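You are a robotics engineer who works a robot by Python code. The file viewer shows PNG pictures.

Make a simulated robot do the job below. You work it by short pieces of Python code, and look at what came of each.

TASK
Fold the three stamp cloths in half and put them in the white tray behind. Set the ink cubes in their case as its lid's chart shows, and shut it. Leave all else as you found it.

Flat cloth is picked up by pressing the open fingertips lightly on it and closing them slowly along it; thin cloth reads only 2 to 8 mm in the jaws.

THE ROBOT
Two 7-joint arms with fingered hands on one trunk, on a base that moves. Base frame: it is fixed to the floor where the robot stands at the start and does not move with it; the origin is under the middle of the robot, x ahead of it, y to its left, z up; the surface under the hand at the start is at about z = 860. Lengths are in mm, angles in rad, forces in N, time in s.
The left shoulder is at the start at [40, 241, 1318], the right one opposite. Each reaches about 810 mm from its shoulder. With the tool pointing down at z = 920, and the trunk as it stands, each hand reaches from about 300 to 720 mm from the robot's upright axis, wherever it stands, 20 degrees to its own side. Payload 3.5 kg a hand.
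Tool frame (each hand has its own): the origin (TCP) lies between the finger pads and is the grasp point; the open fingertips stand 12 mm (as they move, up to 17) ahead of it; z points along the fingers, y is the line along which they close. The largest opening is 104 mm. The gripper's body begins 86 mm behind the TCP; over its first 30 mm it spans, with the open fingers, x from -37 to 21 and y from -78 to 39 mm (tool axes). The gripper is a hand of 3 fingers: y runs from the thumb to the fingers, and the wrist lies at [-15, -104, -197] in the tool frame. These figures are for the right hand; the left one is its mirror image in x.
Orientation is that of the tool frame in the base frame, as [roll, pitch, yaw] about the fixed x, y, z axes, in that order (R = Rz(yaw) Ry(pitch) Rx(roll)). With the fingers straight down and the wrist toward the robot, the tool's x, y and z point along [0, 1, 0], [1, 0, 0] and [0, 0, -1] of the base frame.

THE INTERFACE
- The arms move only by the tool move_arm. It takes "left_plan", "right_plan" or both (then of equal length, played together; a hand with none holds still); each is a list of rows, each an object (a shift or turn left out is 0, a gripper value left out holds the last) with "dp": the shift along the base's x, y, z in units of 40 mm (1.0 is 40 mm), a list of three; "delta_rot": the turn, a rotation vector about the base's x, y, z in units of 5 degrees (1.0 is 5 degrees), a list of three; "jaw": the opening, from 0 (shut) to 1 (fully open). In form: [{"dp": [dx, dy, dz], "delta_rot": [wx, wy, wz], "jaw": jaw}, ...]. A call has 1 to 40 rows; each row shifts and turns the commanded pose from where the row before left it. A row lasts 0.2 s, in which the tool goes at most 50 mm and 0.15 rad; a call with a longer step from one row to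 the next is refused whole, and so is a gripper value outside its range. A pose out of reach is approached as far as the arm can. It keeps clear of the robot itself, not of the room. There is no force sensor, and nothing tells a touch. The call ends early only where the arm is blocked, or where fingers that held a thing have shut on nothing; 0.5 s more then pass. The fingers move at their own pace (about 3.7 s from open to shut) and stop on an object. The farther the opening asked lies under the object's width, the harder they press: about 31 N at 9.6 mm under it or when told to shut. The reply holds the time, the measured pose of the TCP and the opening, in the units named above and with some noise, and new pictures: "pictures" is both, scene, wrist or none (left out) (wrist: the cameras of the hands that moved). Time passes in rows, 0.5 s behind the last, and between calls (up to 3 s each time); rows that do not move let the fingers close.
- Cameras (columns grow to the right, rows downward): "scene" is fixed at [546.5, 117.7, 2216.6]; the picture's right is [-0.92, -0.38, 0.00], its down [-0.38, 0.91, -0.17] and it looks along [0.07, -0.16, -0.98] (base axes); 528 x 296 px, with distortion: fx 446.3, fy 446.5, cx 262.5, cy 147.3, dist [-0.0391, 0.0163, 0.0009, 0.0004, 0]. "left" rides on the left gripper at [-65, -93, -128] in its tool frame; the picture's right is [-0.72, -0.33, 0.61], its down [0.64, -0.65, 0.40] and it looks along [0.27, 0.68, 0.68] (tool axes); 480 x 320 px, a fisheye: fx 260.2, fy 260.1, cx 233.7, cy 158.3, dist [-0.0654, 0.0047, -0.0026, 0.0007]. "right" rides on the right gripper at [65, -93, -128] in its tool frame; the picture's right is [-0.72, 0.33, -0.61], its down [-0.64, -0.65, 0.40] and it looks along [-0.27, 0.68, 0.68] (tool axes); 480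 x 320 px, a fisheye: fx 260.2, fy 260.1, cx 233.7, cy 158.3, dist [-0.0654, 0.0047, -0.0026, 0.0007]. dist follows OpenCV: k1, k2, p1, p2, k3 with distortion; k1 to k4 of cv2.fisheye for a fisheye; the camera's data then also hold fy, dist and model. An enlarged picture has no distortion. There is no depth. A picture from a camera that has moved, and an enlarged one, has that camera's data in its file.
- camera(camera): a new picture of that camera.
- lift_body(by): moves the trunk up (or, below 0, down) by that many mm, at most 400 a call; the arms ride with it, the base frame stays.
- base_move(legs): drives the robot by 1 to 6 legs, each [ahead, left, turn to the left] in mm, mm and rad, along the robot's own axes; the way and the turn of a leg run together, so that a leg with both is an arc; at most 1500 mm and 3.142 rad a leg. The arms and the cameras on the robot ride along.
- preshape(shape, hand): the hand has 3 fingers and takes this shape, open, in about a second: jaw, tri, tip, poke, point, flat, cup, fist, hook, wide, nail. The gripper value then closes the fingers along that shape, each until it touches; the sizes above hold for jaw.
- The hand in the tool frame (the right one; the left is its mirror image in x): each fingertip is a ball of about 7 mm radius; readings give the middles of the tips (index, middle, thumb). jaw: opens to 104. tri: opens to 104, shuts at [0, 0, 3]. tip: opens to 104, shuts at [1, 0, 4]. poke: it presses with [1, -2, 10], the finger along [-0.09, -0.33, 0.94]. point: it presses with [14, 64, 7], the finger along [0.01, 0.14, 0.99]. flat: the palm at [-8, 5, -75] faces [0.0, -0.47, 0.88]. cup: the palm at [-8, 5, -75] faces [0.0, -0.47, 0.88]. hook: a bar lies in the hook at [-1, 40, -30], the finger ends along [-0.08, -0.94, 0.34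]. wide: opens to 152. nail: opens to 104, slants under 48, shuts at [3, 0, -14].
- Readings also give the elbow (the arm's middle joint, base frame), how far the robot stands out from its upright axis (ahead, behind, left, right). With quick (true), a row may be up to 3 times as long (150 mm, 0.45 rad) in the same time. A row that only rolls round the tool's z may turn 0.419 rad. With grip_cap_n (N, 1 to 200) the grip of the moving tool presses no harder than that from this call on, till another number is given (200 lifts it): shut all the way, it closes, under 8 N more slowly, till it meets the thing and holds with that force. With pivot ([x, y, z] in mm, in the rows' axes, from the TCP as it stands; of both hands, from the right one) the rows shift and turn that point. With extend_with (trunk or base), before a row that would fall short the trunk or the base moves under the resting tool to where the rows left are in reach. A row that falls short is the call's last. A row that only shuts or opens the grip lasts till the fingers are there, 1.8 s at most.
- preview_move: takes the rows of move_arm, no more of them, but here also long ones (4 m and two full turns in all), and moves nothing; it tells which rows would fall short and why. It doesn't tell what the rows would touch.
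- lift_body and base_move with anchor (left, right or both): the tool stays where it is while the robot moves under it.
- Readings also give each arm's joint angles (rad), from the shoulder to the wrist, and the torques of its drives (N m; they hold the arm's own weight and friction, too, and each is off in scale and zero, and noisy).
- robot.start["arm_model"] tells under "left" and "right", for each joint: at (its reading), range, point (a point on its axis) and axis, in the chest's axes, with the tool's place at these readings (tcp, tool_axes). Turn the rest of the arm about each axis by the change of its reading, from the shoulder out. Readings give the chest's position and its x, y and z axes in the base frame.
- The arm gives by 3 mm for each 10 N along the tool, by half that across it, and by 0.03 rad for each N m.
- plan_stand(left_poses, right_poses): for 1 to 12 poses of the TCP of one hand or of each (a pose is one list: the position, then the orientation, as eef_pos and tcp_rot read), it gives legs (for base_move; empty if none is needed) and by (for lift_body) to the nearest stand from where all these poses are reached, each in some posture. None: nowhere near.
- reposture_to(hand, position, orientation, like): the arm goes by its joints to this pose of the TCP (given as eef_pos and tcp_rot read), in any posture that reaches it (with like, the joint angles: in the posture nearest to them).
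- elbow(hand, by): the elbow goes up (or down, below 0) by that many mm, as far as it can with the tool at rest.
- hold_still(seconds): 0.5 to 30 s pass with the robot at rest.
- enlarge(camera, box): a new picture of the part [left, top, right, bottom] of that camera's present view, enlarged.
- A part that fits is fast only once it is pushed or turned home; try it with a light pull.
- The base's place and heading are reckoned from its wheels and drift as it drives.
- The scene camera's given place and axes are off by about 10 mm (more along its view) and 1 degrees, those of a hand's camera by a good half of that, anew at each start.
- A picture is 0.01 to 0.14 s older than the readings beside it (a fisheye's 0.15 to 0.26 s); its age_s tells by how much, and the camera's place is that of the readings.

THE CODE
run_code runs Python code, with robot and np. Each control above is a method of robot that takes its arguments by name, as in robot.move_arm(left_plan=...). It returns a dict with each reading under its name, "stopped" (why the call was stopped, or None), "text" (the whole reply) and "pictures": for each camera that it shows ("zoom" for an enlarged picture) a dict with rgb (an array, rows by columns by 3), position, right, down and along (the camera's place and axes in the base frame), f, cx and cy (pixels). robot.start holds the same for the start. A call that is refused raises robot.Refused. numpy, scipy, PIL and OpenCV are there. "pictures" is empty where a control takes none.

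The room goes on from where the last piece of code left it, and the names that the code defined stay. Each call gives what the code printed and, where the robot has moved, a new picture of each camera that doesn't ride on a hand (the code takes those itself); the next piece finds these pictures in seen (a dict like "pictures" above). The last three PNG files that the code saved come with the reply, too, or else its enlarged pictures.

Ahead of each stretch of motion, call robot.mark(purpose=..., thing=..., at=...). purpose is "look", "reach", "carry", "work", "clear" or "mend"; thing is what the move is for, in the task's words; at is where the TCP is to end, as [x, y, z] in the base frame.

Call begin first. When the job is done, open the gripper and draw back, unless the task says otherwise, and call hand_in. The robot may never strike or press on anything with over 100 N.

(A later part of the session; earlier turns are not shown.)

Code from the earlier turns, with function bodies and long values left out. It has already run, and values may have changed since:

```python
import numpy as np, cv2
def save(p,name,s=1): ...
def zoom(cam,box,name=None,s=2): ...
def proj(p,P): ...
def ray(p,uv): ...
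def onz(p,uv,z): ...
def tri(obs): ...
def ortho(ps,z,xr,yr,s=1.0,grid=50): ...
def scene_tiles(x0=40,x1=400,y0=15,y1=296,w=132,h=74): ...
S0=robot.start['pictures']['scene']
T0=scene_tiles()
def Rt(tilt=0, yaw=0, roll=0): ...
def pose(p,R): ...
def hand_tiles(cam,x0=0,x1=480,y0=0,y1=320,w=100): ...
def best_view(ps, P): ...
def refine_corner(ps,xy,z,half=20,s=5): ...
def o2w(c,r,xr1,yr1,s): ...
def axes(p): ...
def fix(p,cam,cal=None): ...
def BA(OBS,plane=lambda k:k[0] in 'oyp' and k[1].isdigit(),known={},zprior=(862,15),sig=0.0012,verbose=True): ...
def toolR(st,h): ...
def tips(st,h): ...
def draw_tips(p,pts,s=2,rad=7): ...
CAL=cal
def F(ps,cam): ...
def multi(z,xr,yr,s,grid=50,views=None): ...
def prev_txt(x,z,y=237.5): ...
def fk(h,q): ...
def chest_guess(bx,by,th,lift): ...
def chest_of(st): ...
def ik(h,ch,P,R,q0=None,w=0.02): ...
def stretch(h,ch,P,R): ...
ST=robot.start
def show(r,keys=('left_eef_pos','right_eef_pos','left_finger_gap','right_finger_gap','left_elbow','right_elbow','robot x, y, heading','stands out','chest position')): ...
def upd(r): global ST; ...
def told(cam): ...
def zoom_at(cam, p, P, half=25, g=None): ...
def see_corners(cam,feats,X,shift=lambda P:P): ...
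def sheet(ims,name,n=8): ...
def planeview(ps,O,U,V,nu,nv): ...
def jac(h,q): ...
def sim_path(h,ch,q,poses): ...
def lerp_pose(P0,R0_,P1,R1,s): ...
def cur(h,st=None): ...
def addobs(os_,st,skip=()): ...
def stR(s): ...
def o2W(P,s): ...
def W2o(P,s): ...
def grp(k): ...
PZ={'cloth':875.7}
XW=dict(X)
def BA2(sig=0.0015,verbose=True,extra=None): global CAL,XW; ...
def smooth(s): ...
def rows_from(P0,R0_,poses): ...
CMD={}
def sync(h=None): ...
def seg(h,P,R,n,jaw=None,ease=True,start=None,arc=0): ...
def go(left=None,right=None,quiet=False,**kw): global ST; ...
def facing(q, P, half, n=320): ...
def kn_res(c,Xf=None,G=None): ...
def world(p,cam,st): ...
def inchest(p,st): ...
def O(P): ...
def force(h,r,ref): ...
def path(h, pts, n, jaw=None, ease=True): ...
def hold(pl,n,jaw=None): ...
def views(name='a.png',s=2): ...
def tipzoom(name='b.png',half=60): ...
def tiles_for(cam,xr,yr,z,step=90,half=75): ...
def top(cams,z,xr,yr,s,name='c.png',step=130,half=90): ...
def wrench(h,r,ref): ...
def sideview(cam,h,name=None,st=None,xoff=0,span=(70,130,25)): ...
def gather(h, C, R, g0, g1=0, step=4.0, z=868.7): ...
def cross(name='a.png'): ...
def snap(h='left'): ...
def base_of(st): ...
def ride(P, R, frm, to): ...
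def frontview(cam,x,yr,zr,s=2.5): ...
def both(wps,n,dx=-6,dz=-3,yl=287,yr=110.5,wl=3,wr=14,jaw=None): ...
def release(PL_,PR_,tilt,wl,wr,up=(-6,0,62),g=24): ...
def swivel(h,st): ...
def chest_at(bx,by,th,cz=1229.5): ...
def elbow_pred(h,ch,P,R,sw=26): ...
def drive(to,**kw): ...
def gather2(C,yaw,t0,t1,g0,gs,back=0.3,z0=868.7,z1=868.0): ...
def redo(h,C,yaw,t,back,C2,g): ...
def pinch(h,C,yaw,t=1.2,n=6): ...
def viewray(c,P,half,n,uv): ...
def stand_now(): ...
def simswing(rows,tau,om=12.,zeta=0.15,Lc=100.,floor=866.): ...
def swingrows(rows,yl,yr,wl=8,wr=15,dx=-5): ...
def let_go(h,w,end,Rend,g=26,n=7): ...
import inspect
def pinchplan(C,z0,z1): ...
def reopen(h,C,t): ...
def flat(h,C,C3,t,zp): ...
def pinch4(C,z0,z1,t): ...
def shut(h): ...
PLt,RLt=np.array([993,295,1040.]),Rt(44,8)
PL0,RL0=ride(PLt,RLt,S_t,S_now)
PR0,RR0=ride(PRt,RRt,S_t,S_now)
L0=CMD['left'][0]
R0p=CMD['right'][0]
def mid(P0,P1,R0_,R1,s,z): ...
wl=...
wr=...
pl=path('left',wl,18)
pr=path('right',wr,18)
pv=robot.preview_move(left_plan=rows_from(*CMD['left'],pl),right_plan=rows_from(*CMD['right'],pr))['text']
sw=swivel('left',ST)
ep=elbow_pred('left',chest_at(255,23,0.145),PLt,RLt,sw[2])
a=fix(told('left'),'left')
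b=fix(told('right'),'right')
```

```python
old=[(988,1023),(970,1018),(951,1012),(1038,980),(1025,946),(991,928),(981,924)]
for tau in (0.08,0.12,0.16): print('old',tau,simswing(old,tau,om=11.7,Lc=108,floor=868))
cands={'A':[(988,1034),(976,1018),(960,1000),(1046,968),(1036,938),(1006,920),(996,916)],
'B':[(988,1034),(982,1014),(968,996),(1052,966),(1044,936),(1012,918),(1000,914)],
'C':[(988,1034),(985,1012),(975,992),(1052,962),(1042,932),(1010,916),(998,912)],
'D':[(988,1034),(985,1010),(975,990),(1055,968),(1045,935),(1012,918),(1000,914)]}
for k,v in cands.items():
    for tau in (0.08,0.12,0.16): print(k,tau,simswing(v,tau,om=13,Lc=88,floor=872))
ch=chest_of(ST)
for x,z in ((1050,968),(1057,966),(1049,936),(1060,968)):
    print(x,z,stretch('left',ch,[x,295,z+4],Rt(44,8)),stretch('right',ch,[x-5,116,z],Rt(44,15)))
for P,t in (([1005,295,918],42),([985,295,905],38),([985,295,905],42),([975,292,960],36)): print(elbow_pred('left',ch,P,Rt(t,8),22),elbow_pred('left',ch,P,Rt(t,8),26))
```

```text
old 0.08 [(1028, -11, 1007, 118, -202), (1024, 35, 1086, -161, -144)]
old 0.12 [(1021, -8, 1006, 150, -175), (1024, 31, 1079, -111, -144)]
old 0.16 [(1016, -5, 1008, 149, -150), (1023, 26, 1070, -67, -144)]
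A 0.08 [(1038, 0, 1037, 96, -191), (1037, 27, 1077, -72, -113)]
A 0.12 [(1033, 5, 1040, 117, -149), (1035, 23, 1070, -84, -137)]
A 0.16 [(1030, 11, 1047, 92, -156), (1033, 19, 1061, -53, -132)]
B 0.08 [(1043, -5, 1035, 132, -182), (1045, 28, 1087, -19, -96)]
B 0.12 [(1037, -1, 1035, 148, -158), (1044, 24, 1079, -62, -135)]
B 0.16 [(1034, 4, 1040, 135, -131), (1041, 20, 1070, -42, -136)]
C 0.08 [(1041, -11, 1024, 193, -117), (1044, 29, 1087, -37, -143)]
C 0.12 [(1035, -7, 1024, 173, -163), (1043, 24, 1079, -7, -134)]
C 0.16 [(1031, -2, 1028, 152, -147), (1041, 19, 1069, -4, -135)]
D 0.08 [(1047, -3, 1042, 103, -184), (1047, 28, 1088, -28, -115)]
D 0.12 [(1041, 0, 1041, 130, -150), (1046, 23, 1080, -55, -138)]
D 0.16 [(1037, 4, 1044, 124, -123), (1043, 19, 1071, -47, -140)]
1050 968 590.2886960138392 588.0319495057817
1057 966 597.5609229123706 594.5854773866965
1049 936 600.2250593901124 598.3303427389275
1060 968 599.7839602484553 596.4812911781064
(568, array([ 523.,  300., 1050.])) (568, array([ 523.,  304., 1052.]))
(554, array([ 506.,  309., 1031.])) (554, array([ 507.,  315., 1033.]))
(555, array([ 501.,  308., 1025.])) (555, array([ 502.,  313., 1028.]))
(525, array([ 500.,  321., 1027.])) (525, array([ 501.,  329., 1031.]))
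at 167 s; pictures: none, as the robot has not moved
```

```python
def xmax(z,lim=579):
    lo,hi=900,1100
    for _ in range(20):
        m=(lo+hi)/2
        if max(stretch('left',ch,[m,295,z+4],Rt(44,8)),stretch('right',ch,[m-5,116,z],Rt(44,15)))<lim: lo=m
        else: hi=m
    return lo-5
print([(z,round(xmax(z))) for z in (920,940,960,980,1000)])
res=[]
for x1,z1,x2,z2 in ((980,1020,962,1004),(972,1020,952,1004),(985,1020,975,1004)):
  for z3 in (975,985,995):
    for z4 in (935,945,955):
      for b4 in (0,12):
        v=[(988,1034),(x1,z1),(x2,z2),(xmax(z3),z3),(xmax(z4)-b4,z4),(1000,922),(992,917)]
        o=[simswing(v,tau,om=om,Lc=88,floor=872) for tau,om in ((0.08,13),(0.14,12),(0.14,14))]
        ang=[q[1] for s_ in o for q in s_]; ex=[q[2] for s_ in o for q in s_]
        res.append((min(ang),min(ex),max(ex),np.round(v).astype(int).tolist()))
res.sort(key=lambda r:-r[1])
for r_ in res[:10]: print(r_)
```

```text
[(920, 1013), (940, 1022), (960, 1030), (980, 1037), (1000, 1043)]
(17, 1047, 1074, [[988, 1034], [972, 1020], [952, 1004], [1035, 975], [1020, 935], [1000, 922], [992, 917]])
(15, 1045, 1073, [[988, 1034], [980, 1020], [962, 1004], [1039, 985], [1020, 935], [1000, 922], [992, 917]])
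(16, 1045, 1077, [[988, 1034], [972, 1020], [952, 1004], [1039, 985], [1020, 935], [1000, 922], [992, 917]])
(14, 1043, 1075, [[988, 1034], [980, 1020], [962, 1004], [1042, 995], [1020, 935], [1000, 922], [992, 917]])
(14, 1043, 1077, [[988, 1034], [972, 1020], [952, 1004], [1042, 995], [1020, 935], [1000, 922], [992, 917]])
(13, 1042, 1066, [[988, 1034], [980, 1020], [962, 1004], [1035, 975], [1020, 935], [1000, 922], [992, 917]])
(13, 1042, 1067, [[988, 1034], [985, 1020], [975, 1004], [1039, 985], [1020, 935], [1000, 922], [992, 917]])
(11, 1040, 1071, [[988, 1034], [980, 1020], [962, 1004], [1035, 975], [1025, 945], [1000, 922], [992, 917]])
(17, 1040, 1070, [[988, 1034], [972, 1020], [952, 1004], [1035, 975], [1008, 935], [1000, 922], [992, 917]])
(12, 1040, 1075, [[988, 1034], [972, 1020], [952, 1004], [1035, 975], [1025, 945], [1000, 922], [992, 917]])
at 167 s; pictures: none, as the robot has not moved
```

```python
rows=[(980,1020,2,44),(959,1004,1,44),(1039,976,1,44),(1024,936,1,44),(1005,923,1,44),(997,918,1,43)]
pl,pr=swingrows(rows,295,116)
print([elbow_pred('left',ch,p[0],p[1],22) for p in pl])
pv=robot.preview_move(left_plan=rows_from(*CMD['left'],pl),right_plan=rows_from(*CMD['right'],pr))['text']; print(pv)
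if pv.startswith('every') and max(elbow_pred('left',ch,p[0],p[1],22)[1][1] for p in pl)<335:
    robot.mark(purpose='carry',thing='purple stamp cloth',at=[997.,295.,919.])
    r=go(pl,pr,quick=True)
    views('c.png'); top(['scene'],875,(880,1130),(0,400),2,'a.png'); top(['left','right'],875,(880,1130),(0,400),2,'b.png')
```

```text
[(509, array([ 500.,  328., 1029.])), (494, array([ 480.,  332., 1010.])), (578, array([ 553.,  289., 1101.])), (578, array([ 543.,  289., 1080.])), (566, array([ 520.,  301., 1046.])), (560, array([ 512.,  305., 1037.]))]
every row is in reach
left fingertips at the last pose, as now bent (base frame): [[1008.0, 290.0, 923.0], [998.0, 307.0, 922.0], [995.0, 293.0, 917.0]]
right fingertips at the last pose, as now bent (base frame): [[998.0, 124.0, 921.0], [999.0, 106.0, 921.0], [989.0, 116.0, 915.0]]
left pos [996.5, 295.1, 919.0] err [-0.5  0.1  0. ] [-0.2 -0.2 -0. ] gap 0.8 elbow [510.0, 300.0, 1035.0] tq [15.11, -0.95, 1.59, 4.3, -0.26, 0.23, -0.02]
right pos [991.0, 115.5, 918.4] err [-1.  -0.5  0.4] [-0.1 -0.2  0.1] gap 1.8 elbow [611.0, -144.0, 1089.0] tq [16.31, -1.59, 3.31, 1.51, -0.35, -0.55, -0.1]
t 169.9 out [790.0, 240.0, 300.0, 300.0] chest [293.6, 28.4, 1230.1]
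at 170 s; pictures: scene, c.png, a.png, b.png
```

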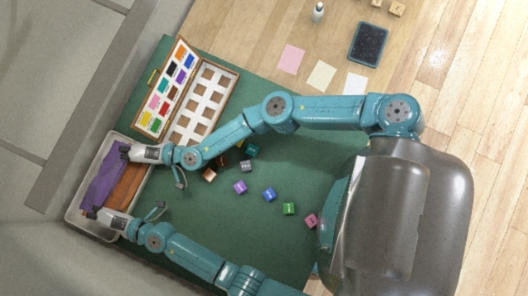

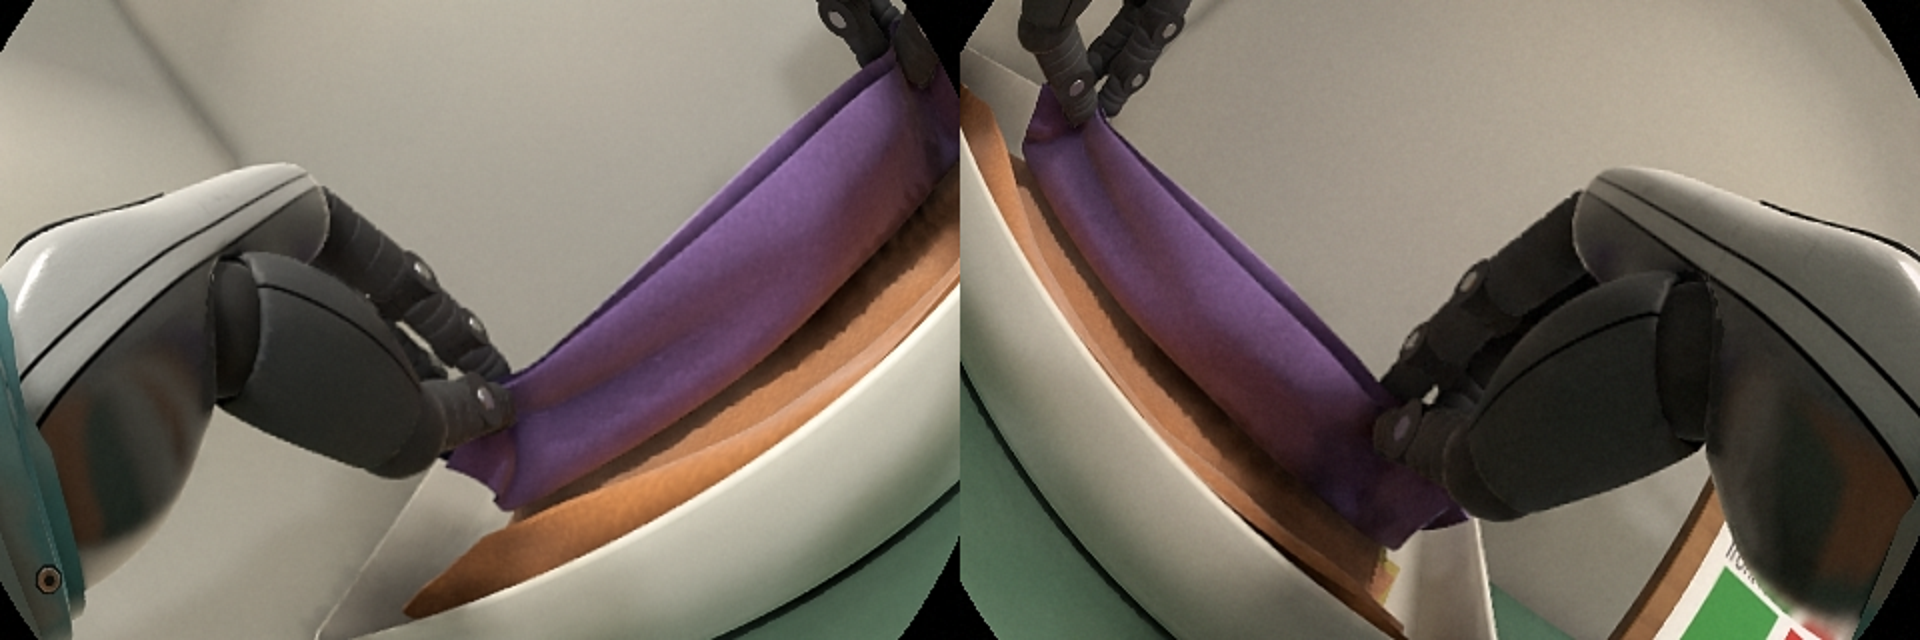

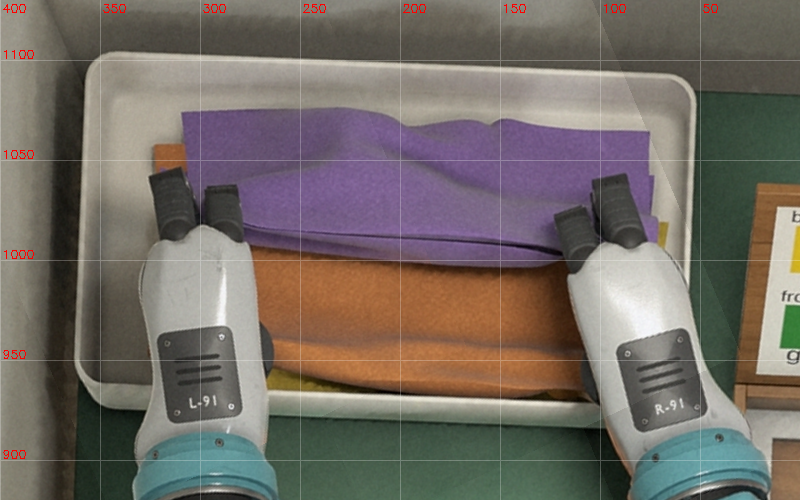

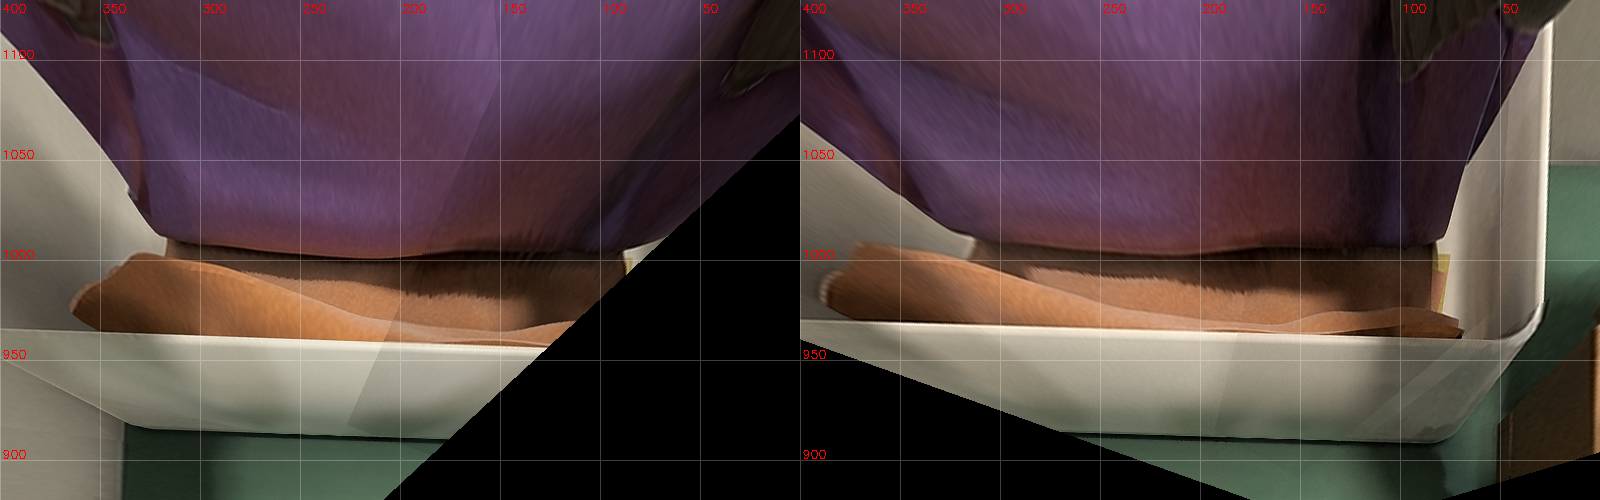

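```python
robot.mark(purpose='carry',thing='purple stamp cloth',at=[973.,294.,910.])
pl=seg('left',[973,294,910],Rt(34,8),5); pr=seg('right',[966,115,909],Rt(34,15),5)
r=go(pl,pr); print(swivel('left',ST))
robot.mark(purpose='clear',thing='purple stamp cloth',at=[965.,278.,965.])
pl=let_go('left',8,np.array([965,280,965.]),Rt(26,8),g=26,n=6); pr=let_go('right',15,np.array([956,104,965.]),Rt(26,13),g=26,n=6)
sw=swivel('left',ST)[2]; ep=[elbow_pred('left',ch,p[0],p[1],sw+4)[1][1] for p in pl]; print(ep)
if max(ep)<334:
    r=go(pl,pr)
views('c.png'); top(['scene'],880,(880,1130),(0,400),2,'a.png'); top(['left','right'],880,(880,1130),(0,400),2,'b.png')
```

```text
left pos [972.9, 293.7, 910.6] err [-0.1 -0.3  0.6] [ 0.1 -0.  -0. ] gap 0.8 elbow [501.0, 333.0, 1033.0] tq [14.4, 0.35, 2.62, 4.05, -0.34, 0.3, -0.04]
right pos [965.3, 114.8, 910.2] err [-0.7 -0.2  1.2] [-0.1 -0.2 -0. ] gap 1.8 elbow [618.0, -165.0, 1095.0] tq [14.97, -1.33, 3.22, 1.6, -0.57, -0.19, -0.04]
t 171.4 out [780.0, 240.0, 340.0, 310.0] chest [293.6, 28.3, 1230.1]
(541, 108, 33)
[np.float64(339.0), np.float64(337.0), np.float64(336.0), np.float64(338.0), np.float64(341.0), np.float64(343.0), np.float64(345.0), np.float64(346.0), np.float64(347.0)]
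at 171 s; pictures: scene, c.png, a.png, b.png
```

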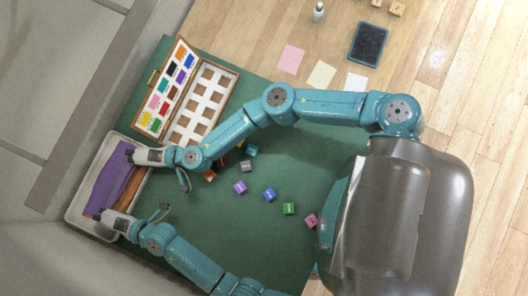

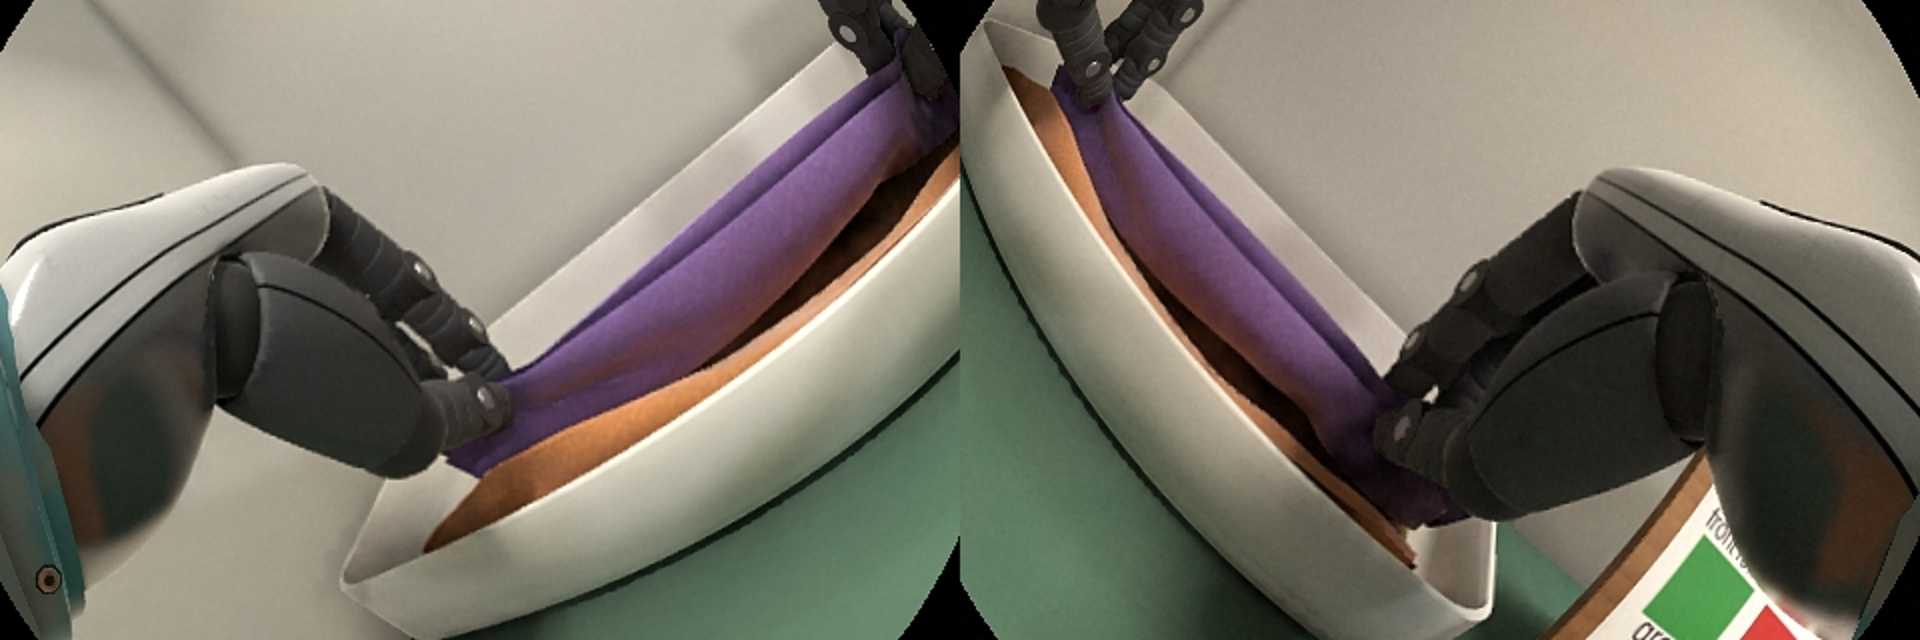

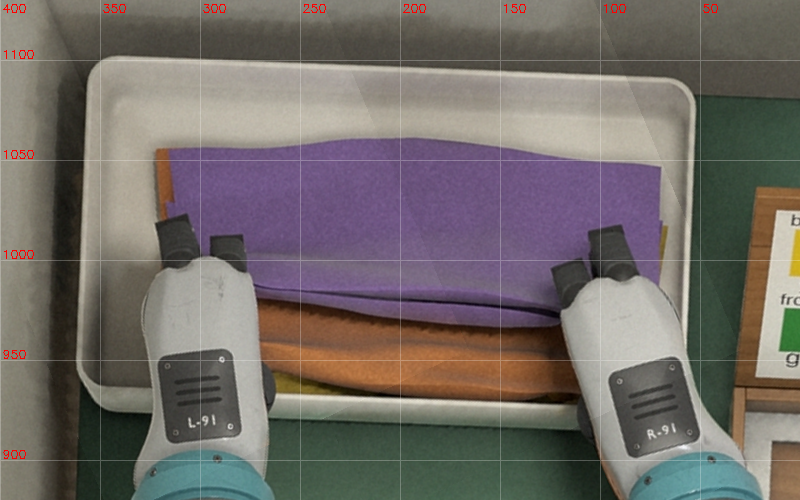

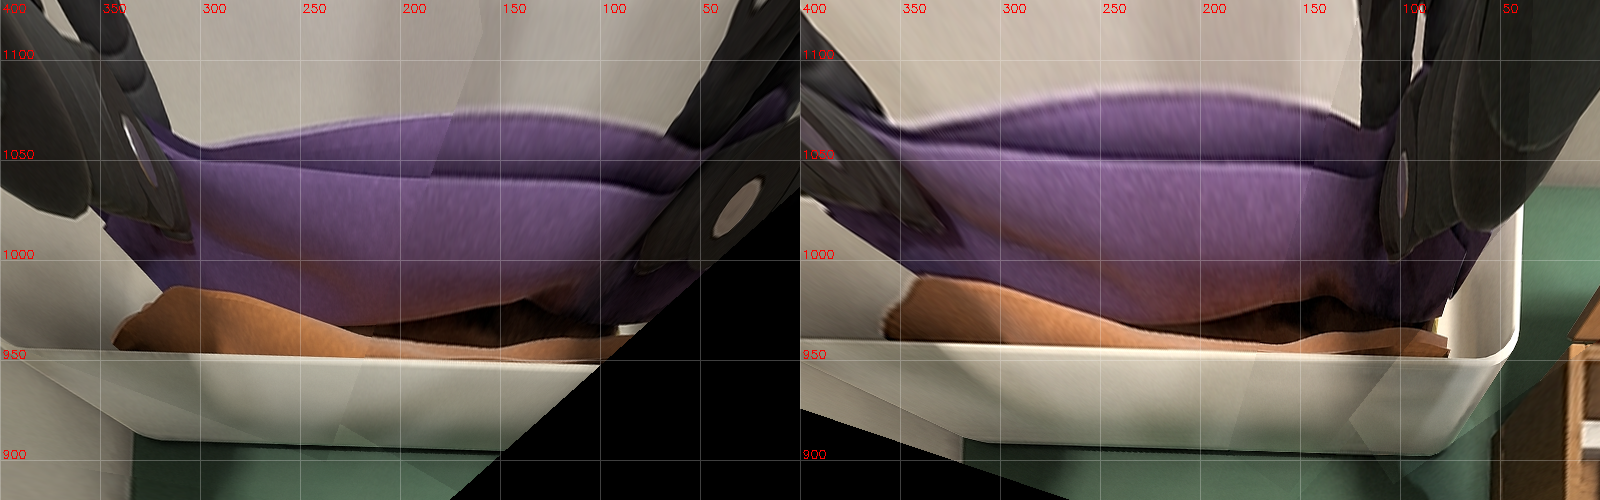

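```python
robot.mark(purpose='clear',thing='purple stamp cloth',at=[955.,278.,965.])
r=upd(robot.elbow(hand='left',by=-11)); sw=swivel('left',ST)[2]; print(sw)
def lg(h,w,end,Rend):
    P,R=CMD[h]; Q=P+np.array([-5,0,-5.]); R1=Rt(31,w)
    p=[((P+Q)/2,Rt(32.5,w),None),(Q,R1,None)]
    p+=[(Q+R1[:,1]*3,R1,12),(Q+R1[:,1]*7,R1,26),(Q+R1[:,1]*9,R1,26)]
    Q2=p[-1][0]
    for i in range(1,7):
        s=smooth(i/6); pp,rr=lerp_pose(Q2,R1,end,Rend,s); pp=pp+np.array([-8,0,0])*4*s*(1-s); p.append((pp,rr,26))
    return p
pl=lg('left',8,np.array([955,280,965.]),Rt(28,8)); pr=lg('right',15,np.array([948,104,965.]),Rt(28,13))
ep=[elbow_pred('left',ch,p[0],p[1],sw+6)[1][1] for p in pl]; print(ep)
if max(ep)<335:
    r=go(pl,pr)
views('c.png'); top(['scene'],880,(880,1130),(0,400),2,'a.png'); top(['left','right'],880,(880,1130),(0,400),2,'b.png')
```

```text
t 172.3 stopped None {'L_eef_pos': [972.8, 293.6, 910.9], 'R_eef_pos': [965.4, 114.7, 910.1], 'L_finger_gap': 0.8, 'R_finger_gap': 1.8, 'L_elbow': [498.0, 313.0, 1024.0], 'R_elbow': [618.0, -165.0, 1095.0], 'robot x, y, heading': [250.6, 23.5, 0.151], 'stands out': [780.0, 240.0, 320.0, 310.0], 'chest position': [293.6, 28.2, 1230.1]}
21
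[np.float64(324.0), np.float64(325.0), np.float64(324.0), np.float64(323.0), np.float64(322.0), np.float64(325.0), np.float64(329.0), np.float64(332.0), np.float64(334.0), np.float64(333.0), np.float64(333.0)]
left pos [955.2, 280.1, 965.4] err [0.2 0.1 0.4] [ 0.2  0.  -0. ] gap 26.0 elbow [504.0, 335.0, 1037.0] tq [14.72, -0.71, 3.14, 3.92, -0.31, 0.51, -0.03]
right pos [947.9, 103.9, 965.5] err [-0.1 -0.1  0.5] [ 0.2  0.  -0. ] gap 27.8 elbow [635.0, -194.0, 1131.0] tq [15.97, -0.79, 4.33, 2.13, -0.6, 0.04, -0.01]
t 175.0 out [770.0, 240.0, 340.0, 340.0] chest [293.8, 28.3, 1229.9]
at 175 s; pictures: scene, c.png, a.png, b.png
```

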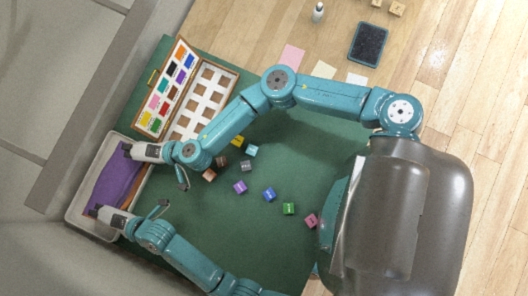

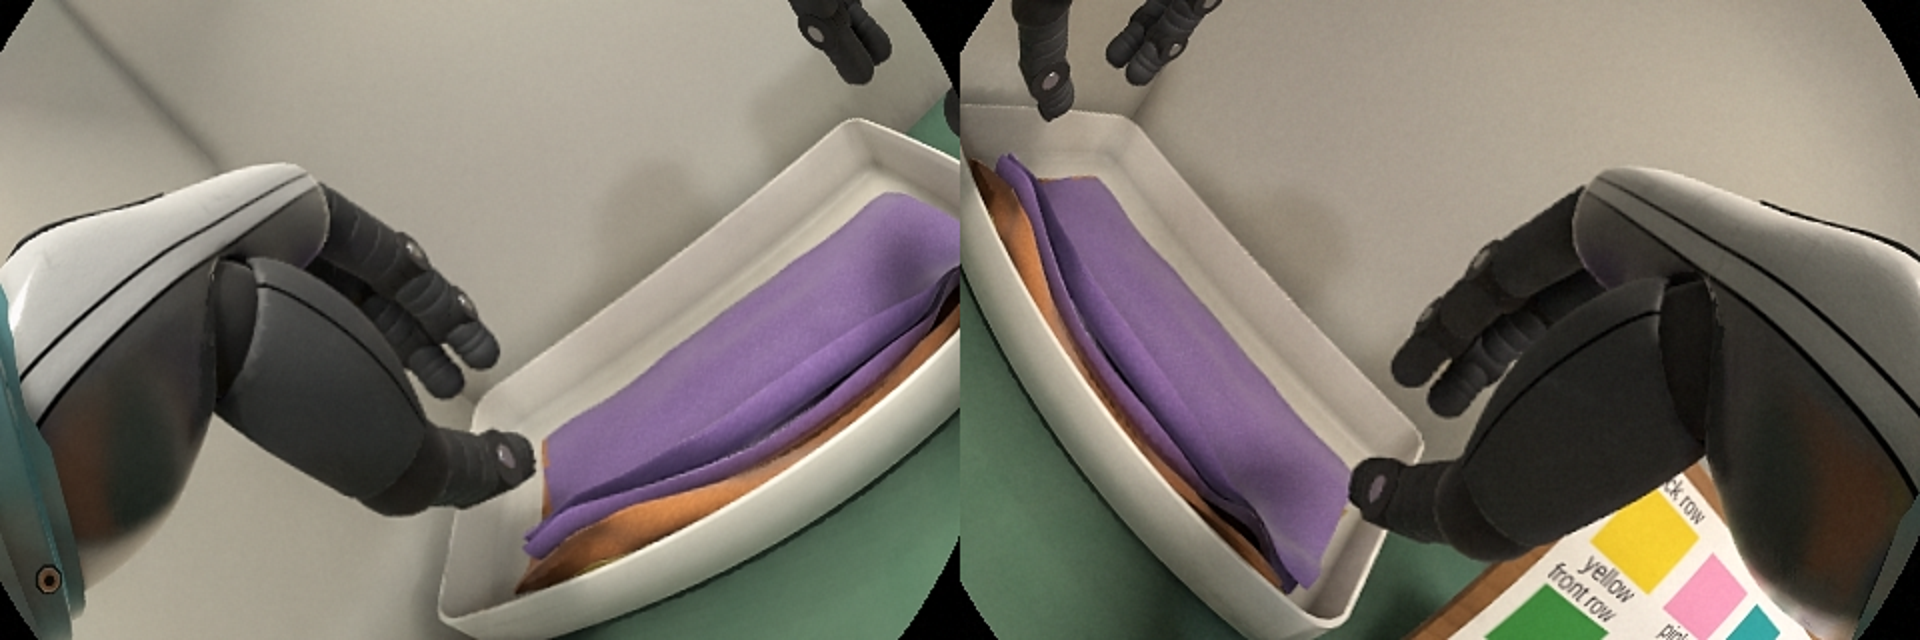

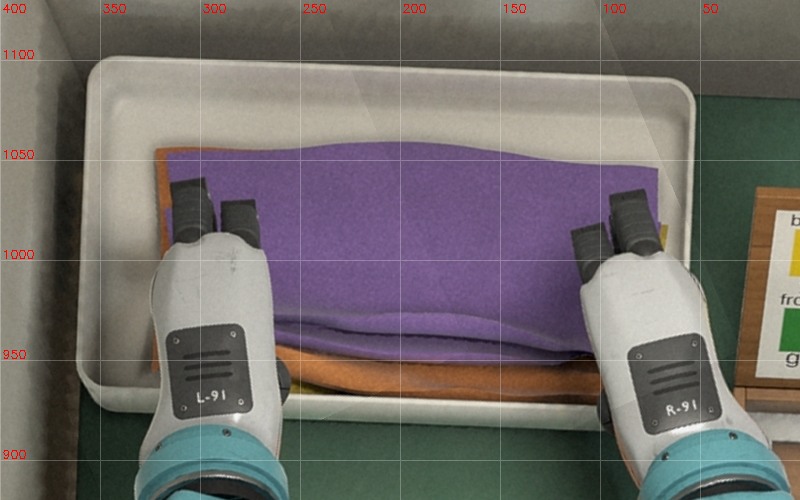

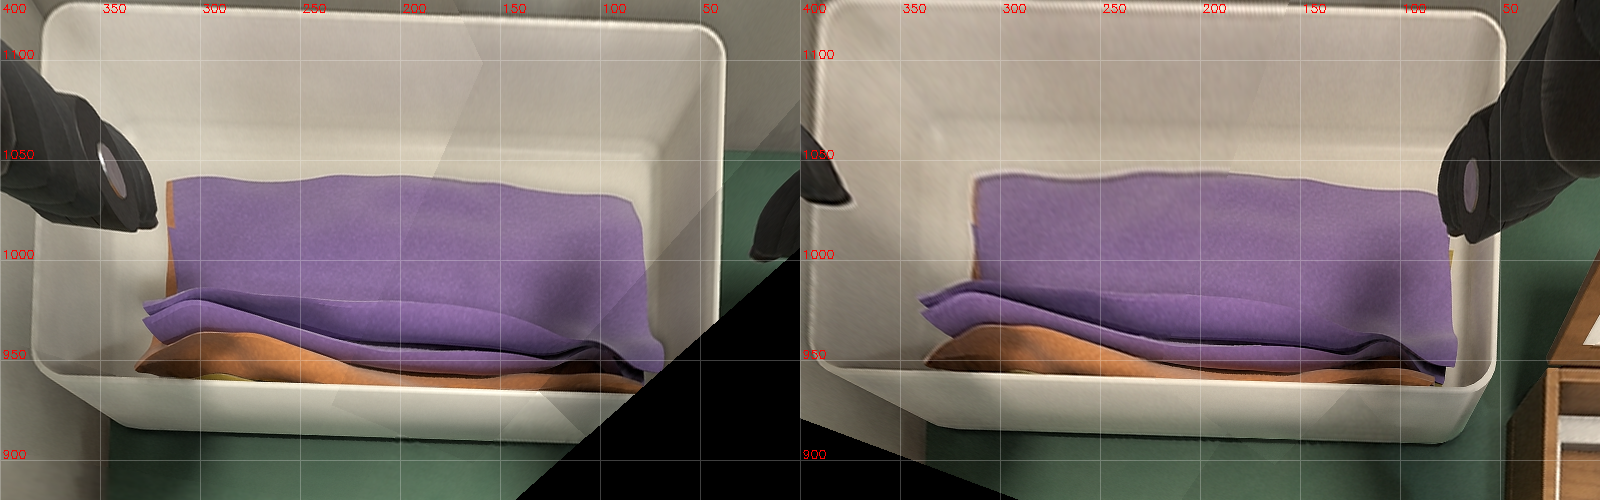

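```python
print(type(T0),len(T0),type(S0),[k for k in T0[0]] if isinstance(T0,list) else list(T0)[:10]); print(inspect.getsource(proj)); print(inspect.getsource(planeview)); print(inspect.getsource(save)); print(CAL)
print(list(XW.items())[:40] if isinstance(XW,dict) else XW, PZ)
TS=[world(t,'scene',0) for t in ([S0] if isinstance(S0,dict) and 'rgb' in S0 else [])+list(T0.values() if isinstance(T0,dict) else T0)]
save(ortho(TS,897,(770,1000),(-290,60),4),'a.png')
save(ortho(TS,884,(380,790),(-190,110),3),'b.png')
```

```text
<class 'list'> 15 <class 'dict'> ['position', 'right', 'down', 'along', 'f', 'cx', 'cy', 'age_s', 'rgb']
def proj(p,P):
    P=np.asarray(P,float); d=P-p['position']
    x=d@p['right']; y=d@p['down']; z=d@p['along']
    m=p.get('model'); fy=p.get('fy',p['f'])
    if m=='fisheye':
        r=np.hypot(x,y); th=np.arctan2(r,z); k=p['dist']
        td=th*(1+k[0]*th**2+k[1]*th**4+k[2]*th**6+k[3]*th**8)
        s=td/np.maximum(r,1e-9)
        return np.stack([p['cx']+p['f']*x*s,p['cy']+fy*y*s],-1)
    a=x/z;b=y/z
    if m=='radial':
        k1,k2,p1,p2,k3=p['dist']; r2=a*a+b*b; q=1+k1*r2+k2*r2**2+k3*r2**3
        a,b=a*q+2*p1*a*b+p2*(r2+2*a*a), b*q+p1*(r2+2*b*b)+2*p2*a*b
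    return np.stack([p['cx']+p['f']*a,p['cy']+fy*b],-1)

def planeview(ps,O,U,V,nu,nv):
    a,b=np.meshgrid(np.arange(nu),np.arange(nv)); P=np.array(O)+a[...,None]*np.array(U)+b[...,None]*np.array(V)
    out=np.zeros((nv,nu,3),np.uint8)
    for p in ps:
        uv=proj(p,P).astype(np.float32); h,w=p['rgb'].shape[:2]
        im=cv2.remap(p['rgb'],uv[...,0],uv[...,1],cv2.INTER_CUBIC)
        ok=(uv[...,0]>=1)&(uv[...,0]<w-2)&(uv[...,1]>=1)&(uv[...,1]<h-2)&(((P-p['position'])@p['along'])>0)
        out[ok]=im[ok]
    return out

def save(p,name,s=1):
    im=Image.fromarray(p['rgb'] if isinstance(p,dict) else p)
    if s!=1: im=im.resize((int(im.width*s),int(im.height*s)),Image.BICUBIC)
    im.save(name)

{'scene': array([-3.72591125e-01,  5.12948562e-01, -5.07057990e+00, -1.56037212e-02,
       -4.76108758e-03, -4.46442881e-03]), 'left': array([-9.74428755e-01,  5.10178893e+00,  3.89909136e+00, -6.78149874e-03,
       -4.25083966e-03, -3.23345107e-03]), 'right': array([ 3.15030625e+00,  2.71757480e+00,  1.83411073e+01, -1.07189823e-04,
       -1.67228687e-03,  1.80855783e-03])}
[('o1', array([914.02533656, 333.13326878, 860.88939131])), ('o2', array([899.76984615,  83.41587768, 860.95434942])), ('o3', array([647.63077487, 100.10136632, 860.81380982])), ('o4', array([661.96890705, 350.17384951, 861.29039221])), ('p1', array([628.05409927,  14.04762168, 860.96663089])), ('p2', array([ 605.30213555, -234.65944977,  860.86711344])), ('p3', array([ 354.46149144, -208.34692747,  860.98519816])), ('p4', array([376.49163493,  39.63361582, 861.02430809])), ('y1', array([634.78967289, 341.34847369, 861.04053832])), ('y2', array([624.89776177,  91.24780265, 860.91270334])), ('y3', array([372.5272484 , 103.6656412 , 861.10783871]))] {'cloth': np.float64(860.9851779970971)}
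at 175 s; pictures: a.png, b.png
```

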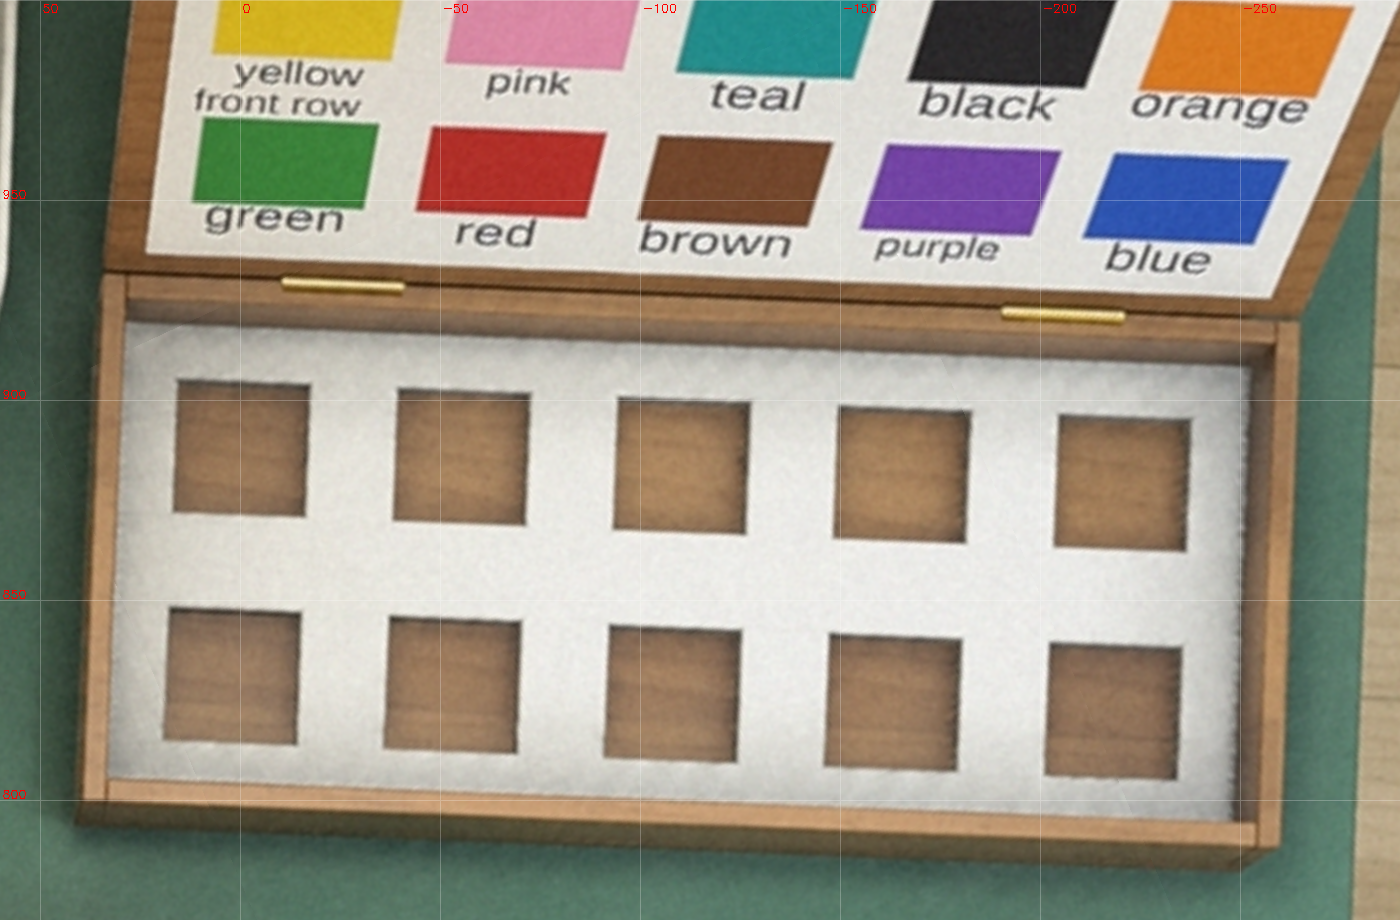

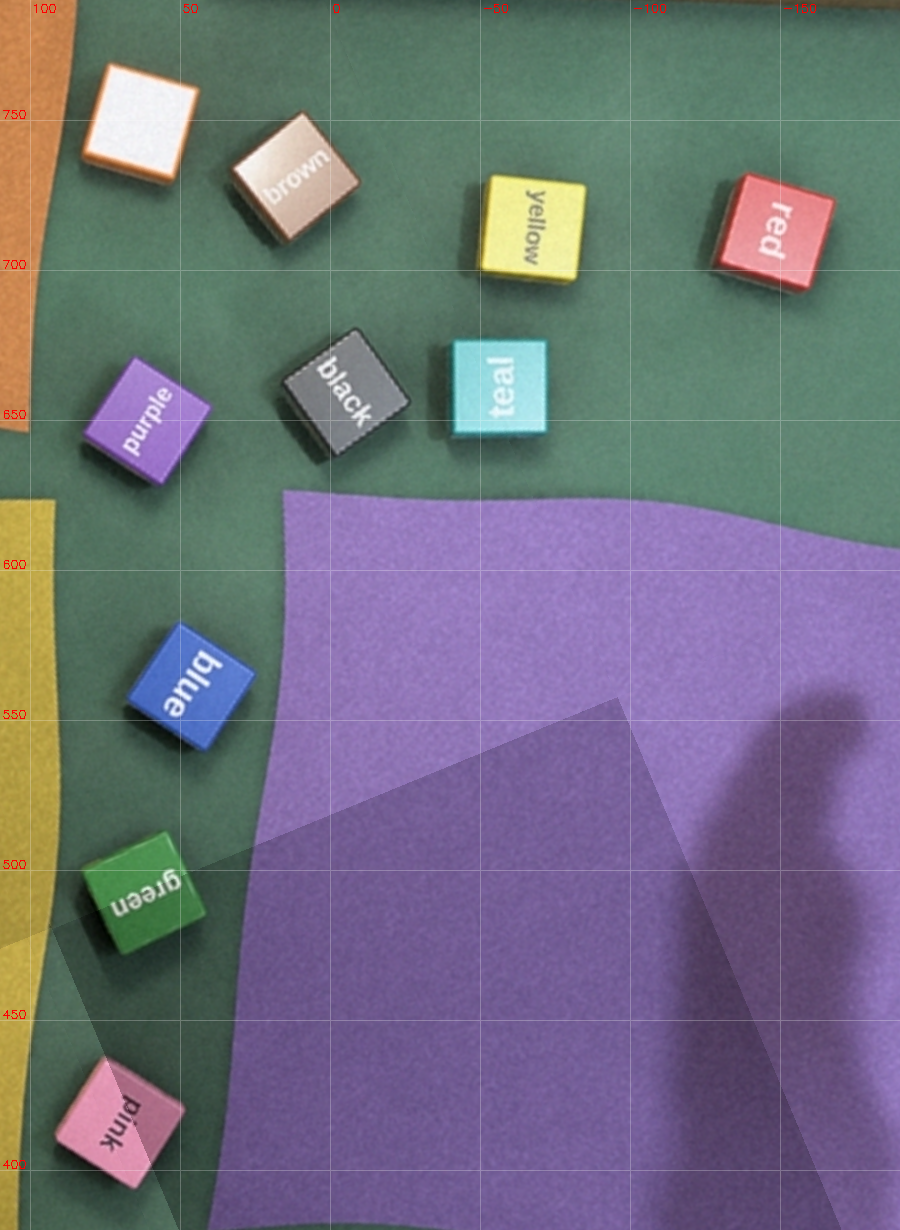

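```python
CUB={'orange':(749.4,62.7,75),'brown':(731.4,11.3,39.6),'yellow':(714.5,-68,84.5),'red':(713,-149.3,73),'purple':(650,60.7,56),'black':(659.4,-5.5,36),'teal':(661,-56.7,90),'blue':(561,46.3,54.5),'green':(492.6,62,114.5),'pink':(415.8,70.2,147)}
SLOT={'yellow':(1,0),'pink':(1,1),'teal':(1,2),'black':(1,3),'orange':(1,4),'green':(0,0),'red':(0,1),'brown':(0,2),'purple':(0,3),'blue':(0,4)}
def pv1(poses,h='right'):
    return robot.preview_move(**{h+'_plan':rows_from(*CMD[h],poses)})['text'].split('fingertips at')[0]
W0=(np.array([800,90,965.]),Rt(10,30,-3))
for n,(x,y,w) in CUB.items():
    P=O([x,y,882]); print(n,pv1([W0,(np.array([720,0,940.]),Rt(0,60,-6)),(P+[0,0,45],Rt(0,w,-6)),(P,Rt(0,w,-6))]))
for n,w in (('green',24.5),('pink',57)):
    P=O([CUB[n][0],CUB[n][1],882]); print(n,w,pv1([W0,(np.array([720,0,940.]),Rt(0,60,-6)),(P+[0,0,45],Rt(0,w,-6)),(P,Rt(0,w,-6))]))
for x,y in ((894,-1),(891,-57),(885,-225),(836,0),(827,-223)):
    P=O([x,y,888]); print(x,y,round(stretch('right',ch,P,Rt(0,87.7,-6))),pv1([W0,(np.array([720,0,940.]),Rt(0,60,-6)),(P+[0,0,45],Rt(0,87.7,-6)),(P,Rt(0,87.7,-6))]))
```

```text
orange every row is in reach
right 
brown every row is in reach
right 
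yellow every row is in reach
right 
red every row is in reach
right 
purple every row is in reach
right 
black every row is in reach
right 
teal every row is in reach
right 
blue right hand would fall short: row 3, 4 (row 3: the arm would meet the robot's body; short by 27.0 mm and 0.017 rad; the last pose is in reach with the trunk moved by 50.0 mm; with extend_with the robot looks for a place from which the rows are in reach)
right 
green every row is in reach
right 
pink right hand would fall short: row 3, 4 (row 3: the arm would meet the robot's body; short by 49.0 mm and 0.244 rad; the last pose is in reach with the trunk moved by 50.0 mm; with extend_with the robot looks for a place from which the rows are in reach)
right 
green 24.5 right hand would fall short: row 3, 4 (row 3: the arm would meet the robot's body; short by 106.0 mm and 0.279 rad; the last pose is in reach with the trunk moved by 200.0 mm; with extend_with the robot looks for a place from which the rows are in reach)
right 
pink 57 right hand would fall short: row 3, 4 (row 3: the arm would meet the robot's body; short by 173.0 mm and 0.017 rad; no clear posture reaches the last pose from here; it does with the base 0.0 mm ahead and 100.0 to the left and the trunk moved by 150.0; with extend_with the robot looks for a place from which the rows are in reach)
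right 
894 -1 565 every row is in reach
right 
891 -57 554 every row is in reach
right 
885 -225 559 every row is in reach
right 
836 0 511 every row is in reach
right 
827 -223 504 every row is in reach
right
at 175 s; pictures: scene
```

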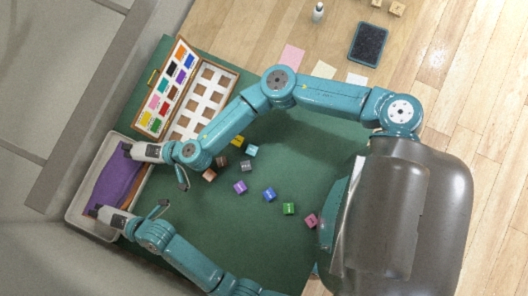

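```python
x,y,w=CUB['brown']; P=O([x,y,918]); Rb=Rt(0,w,-6)
pl=path('right',[(np.array([850,100,968.]),Rt(16,22,-2)),(np.array([765,50,950.]),Rt(3,36,-5)),(P,Rb)],11,jaw=42)
print(pv1(pl)); robot.mark(purpose='reach',thing='brown ink cube',at=[float(v) for v in P])
r=go(right=pl)
views('c.png'); top(['right'],875,(780,950),(-280,60),4,'a.png',step=85,half=60); top(['right'],884,(620,790),(-190,110),4,'b.png',step=85,half=60)
```

```text
every row is in reach
right 
right pos [732.6, 16.5, 918.3] err [ 0.2 -0.3  0.3] [ 0.  -0.1 -0.2] gap 41.9 elbow [617.0, -322.0, 1149.0] tq [11.53, -0.37, 4.48, 1.73, -0.36, 0.33, -0.06]
t 177.5 out [770.0, 240.0, 340.0, 450.0] chest [293.4, 28.3, 1230.6]
at 178 s; pictures: scene, c.png, a.png, b.png
```

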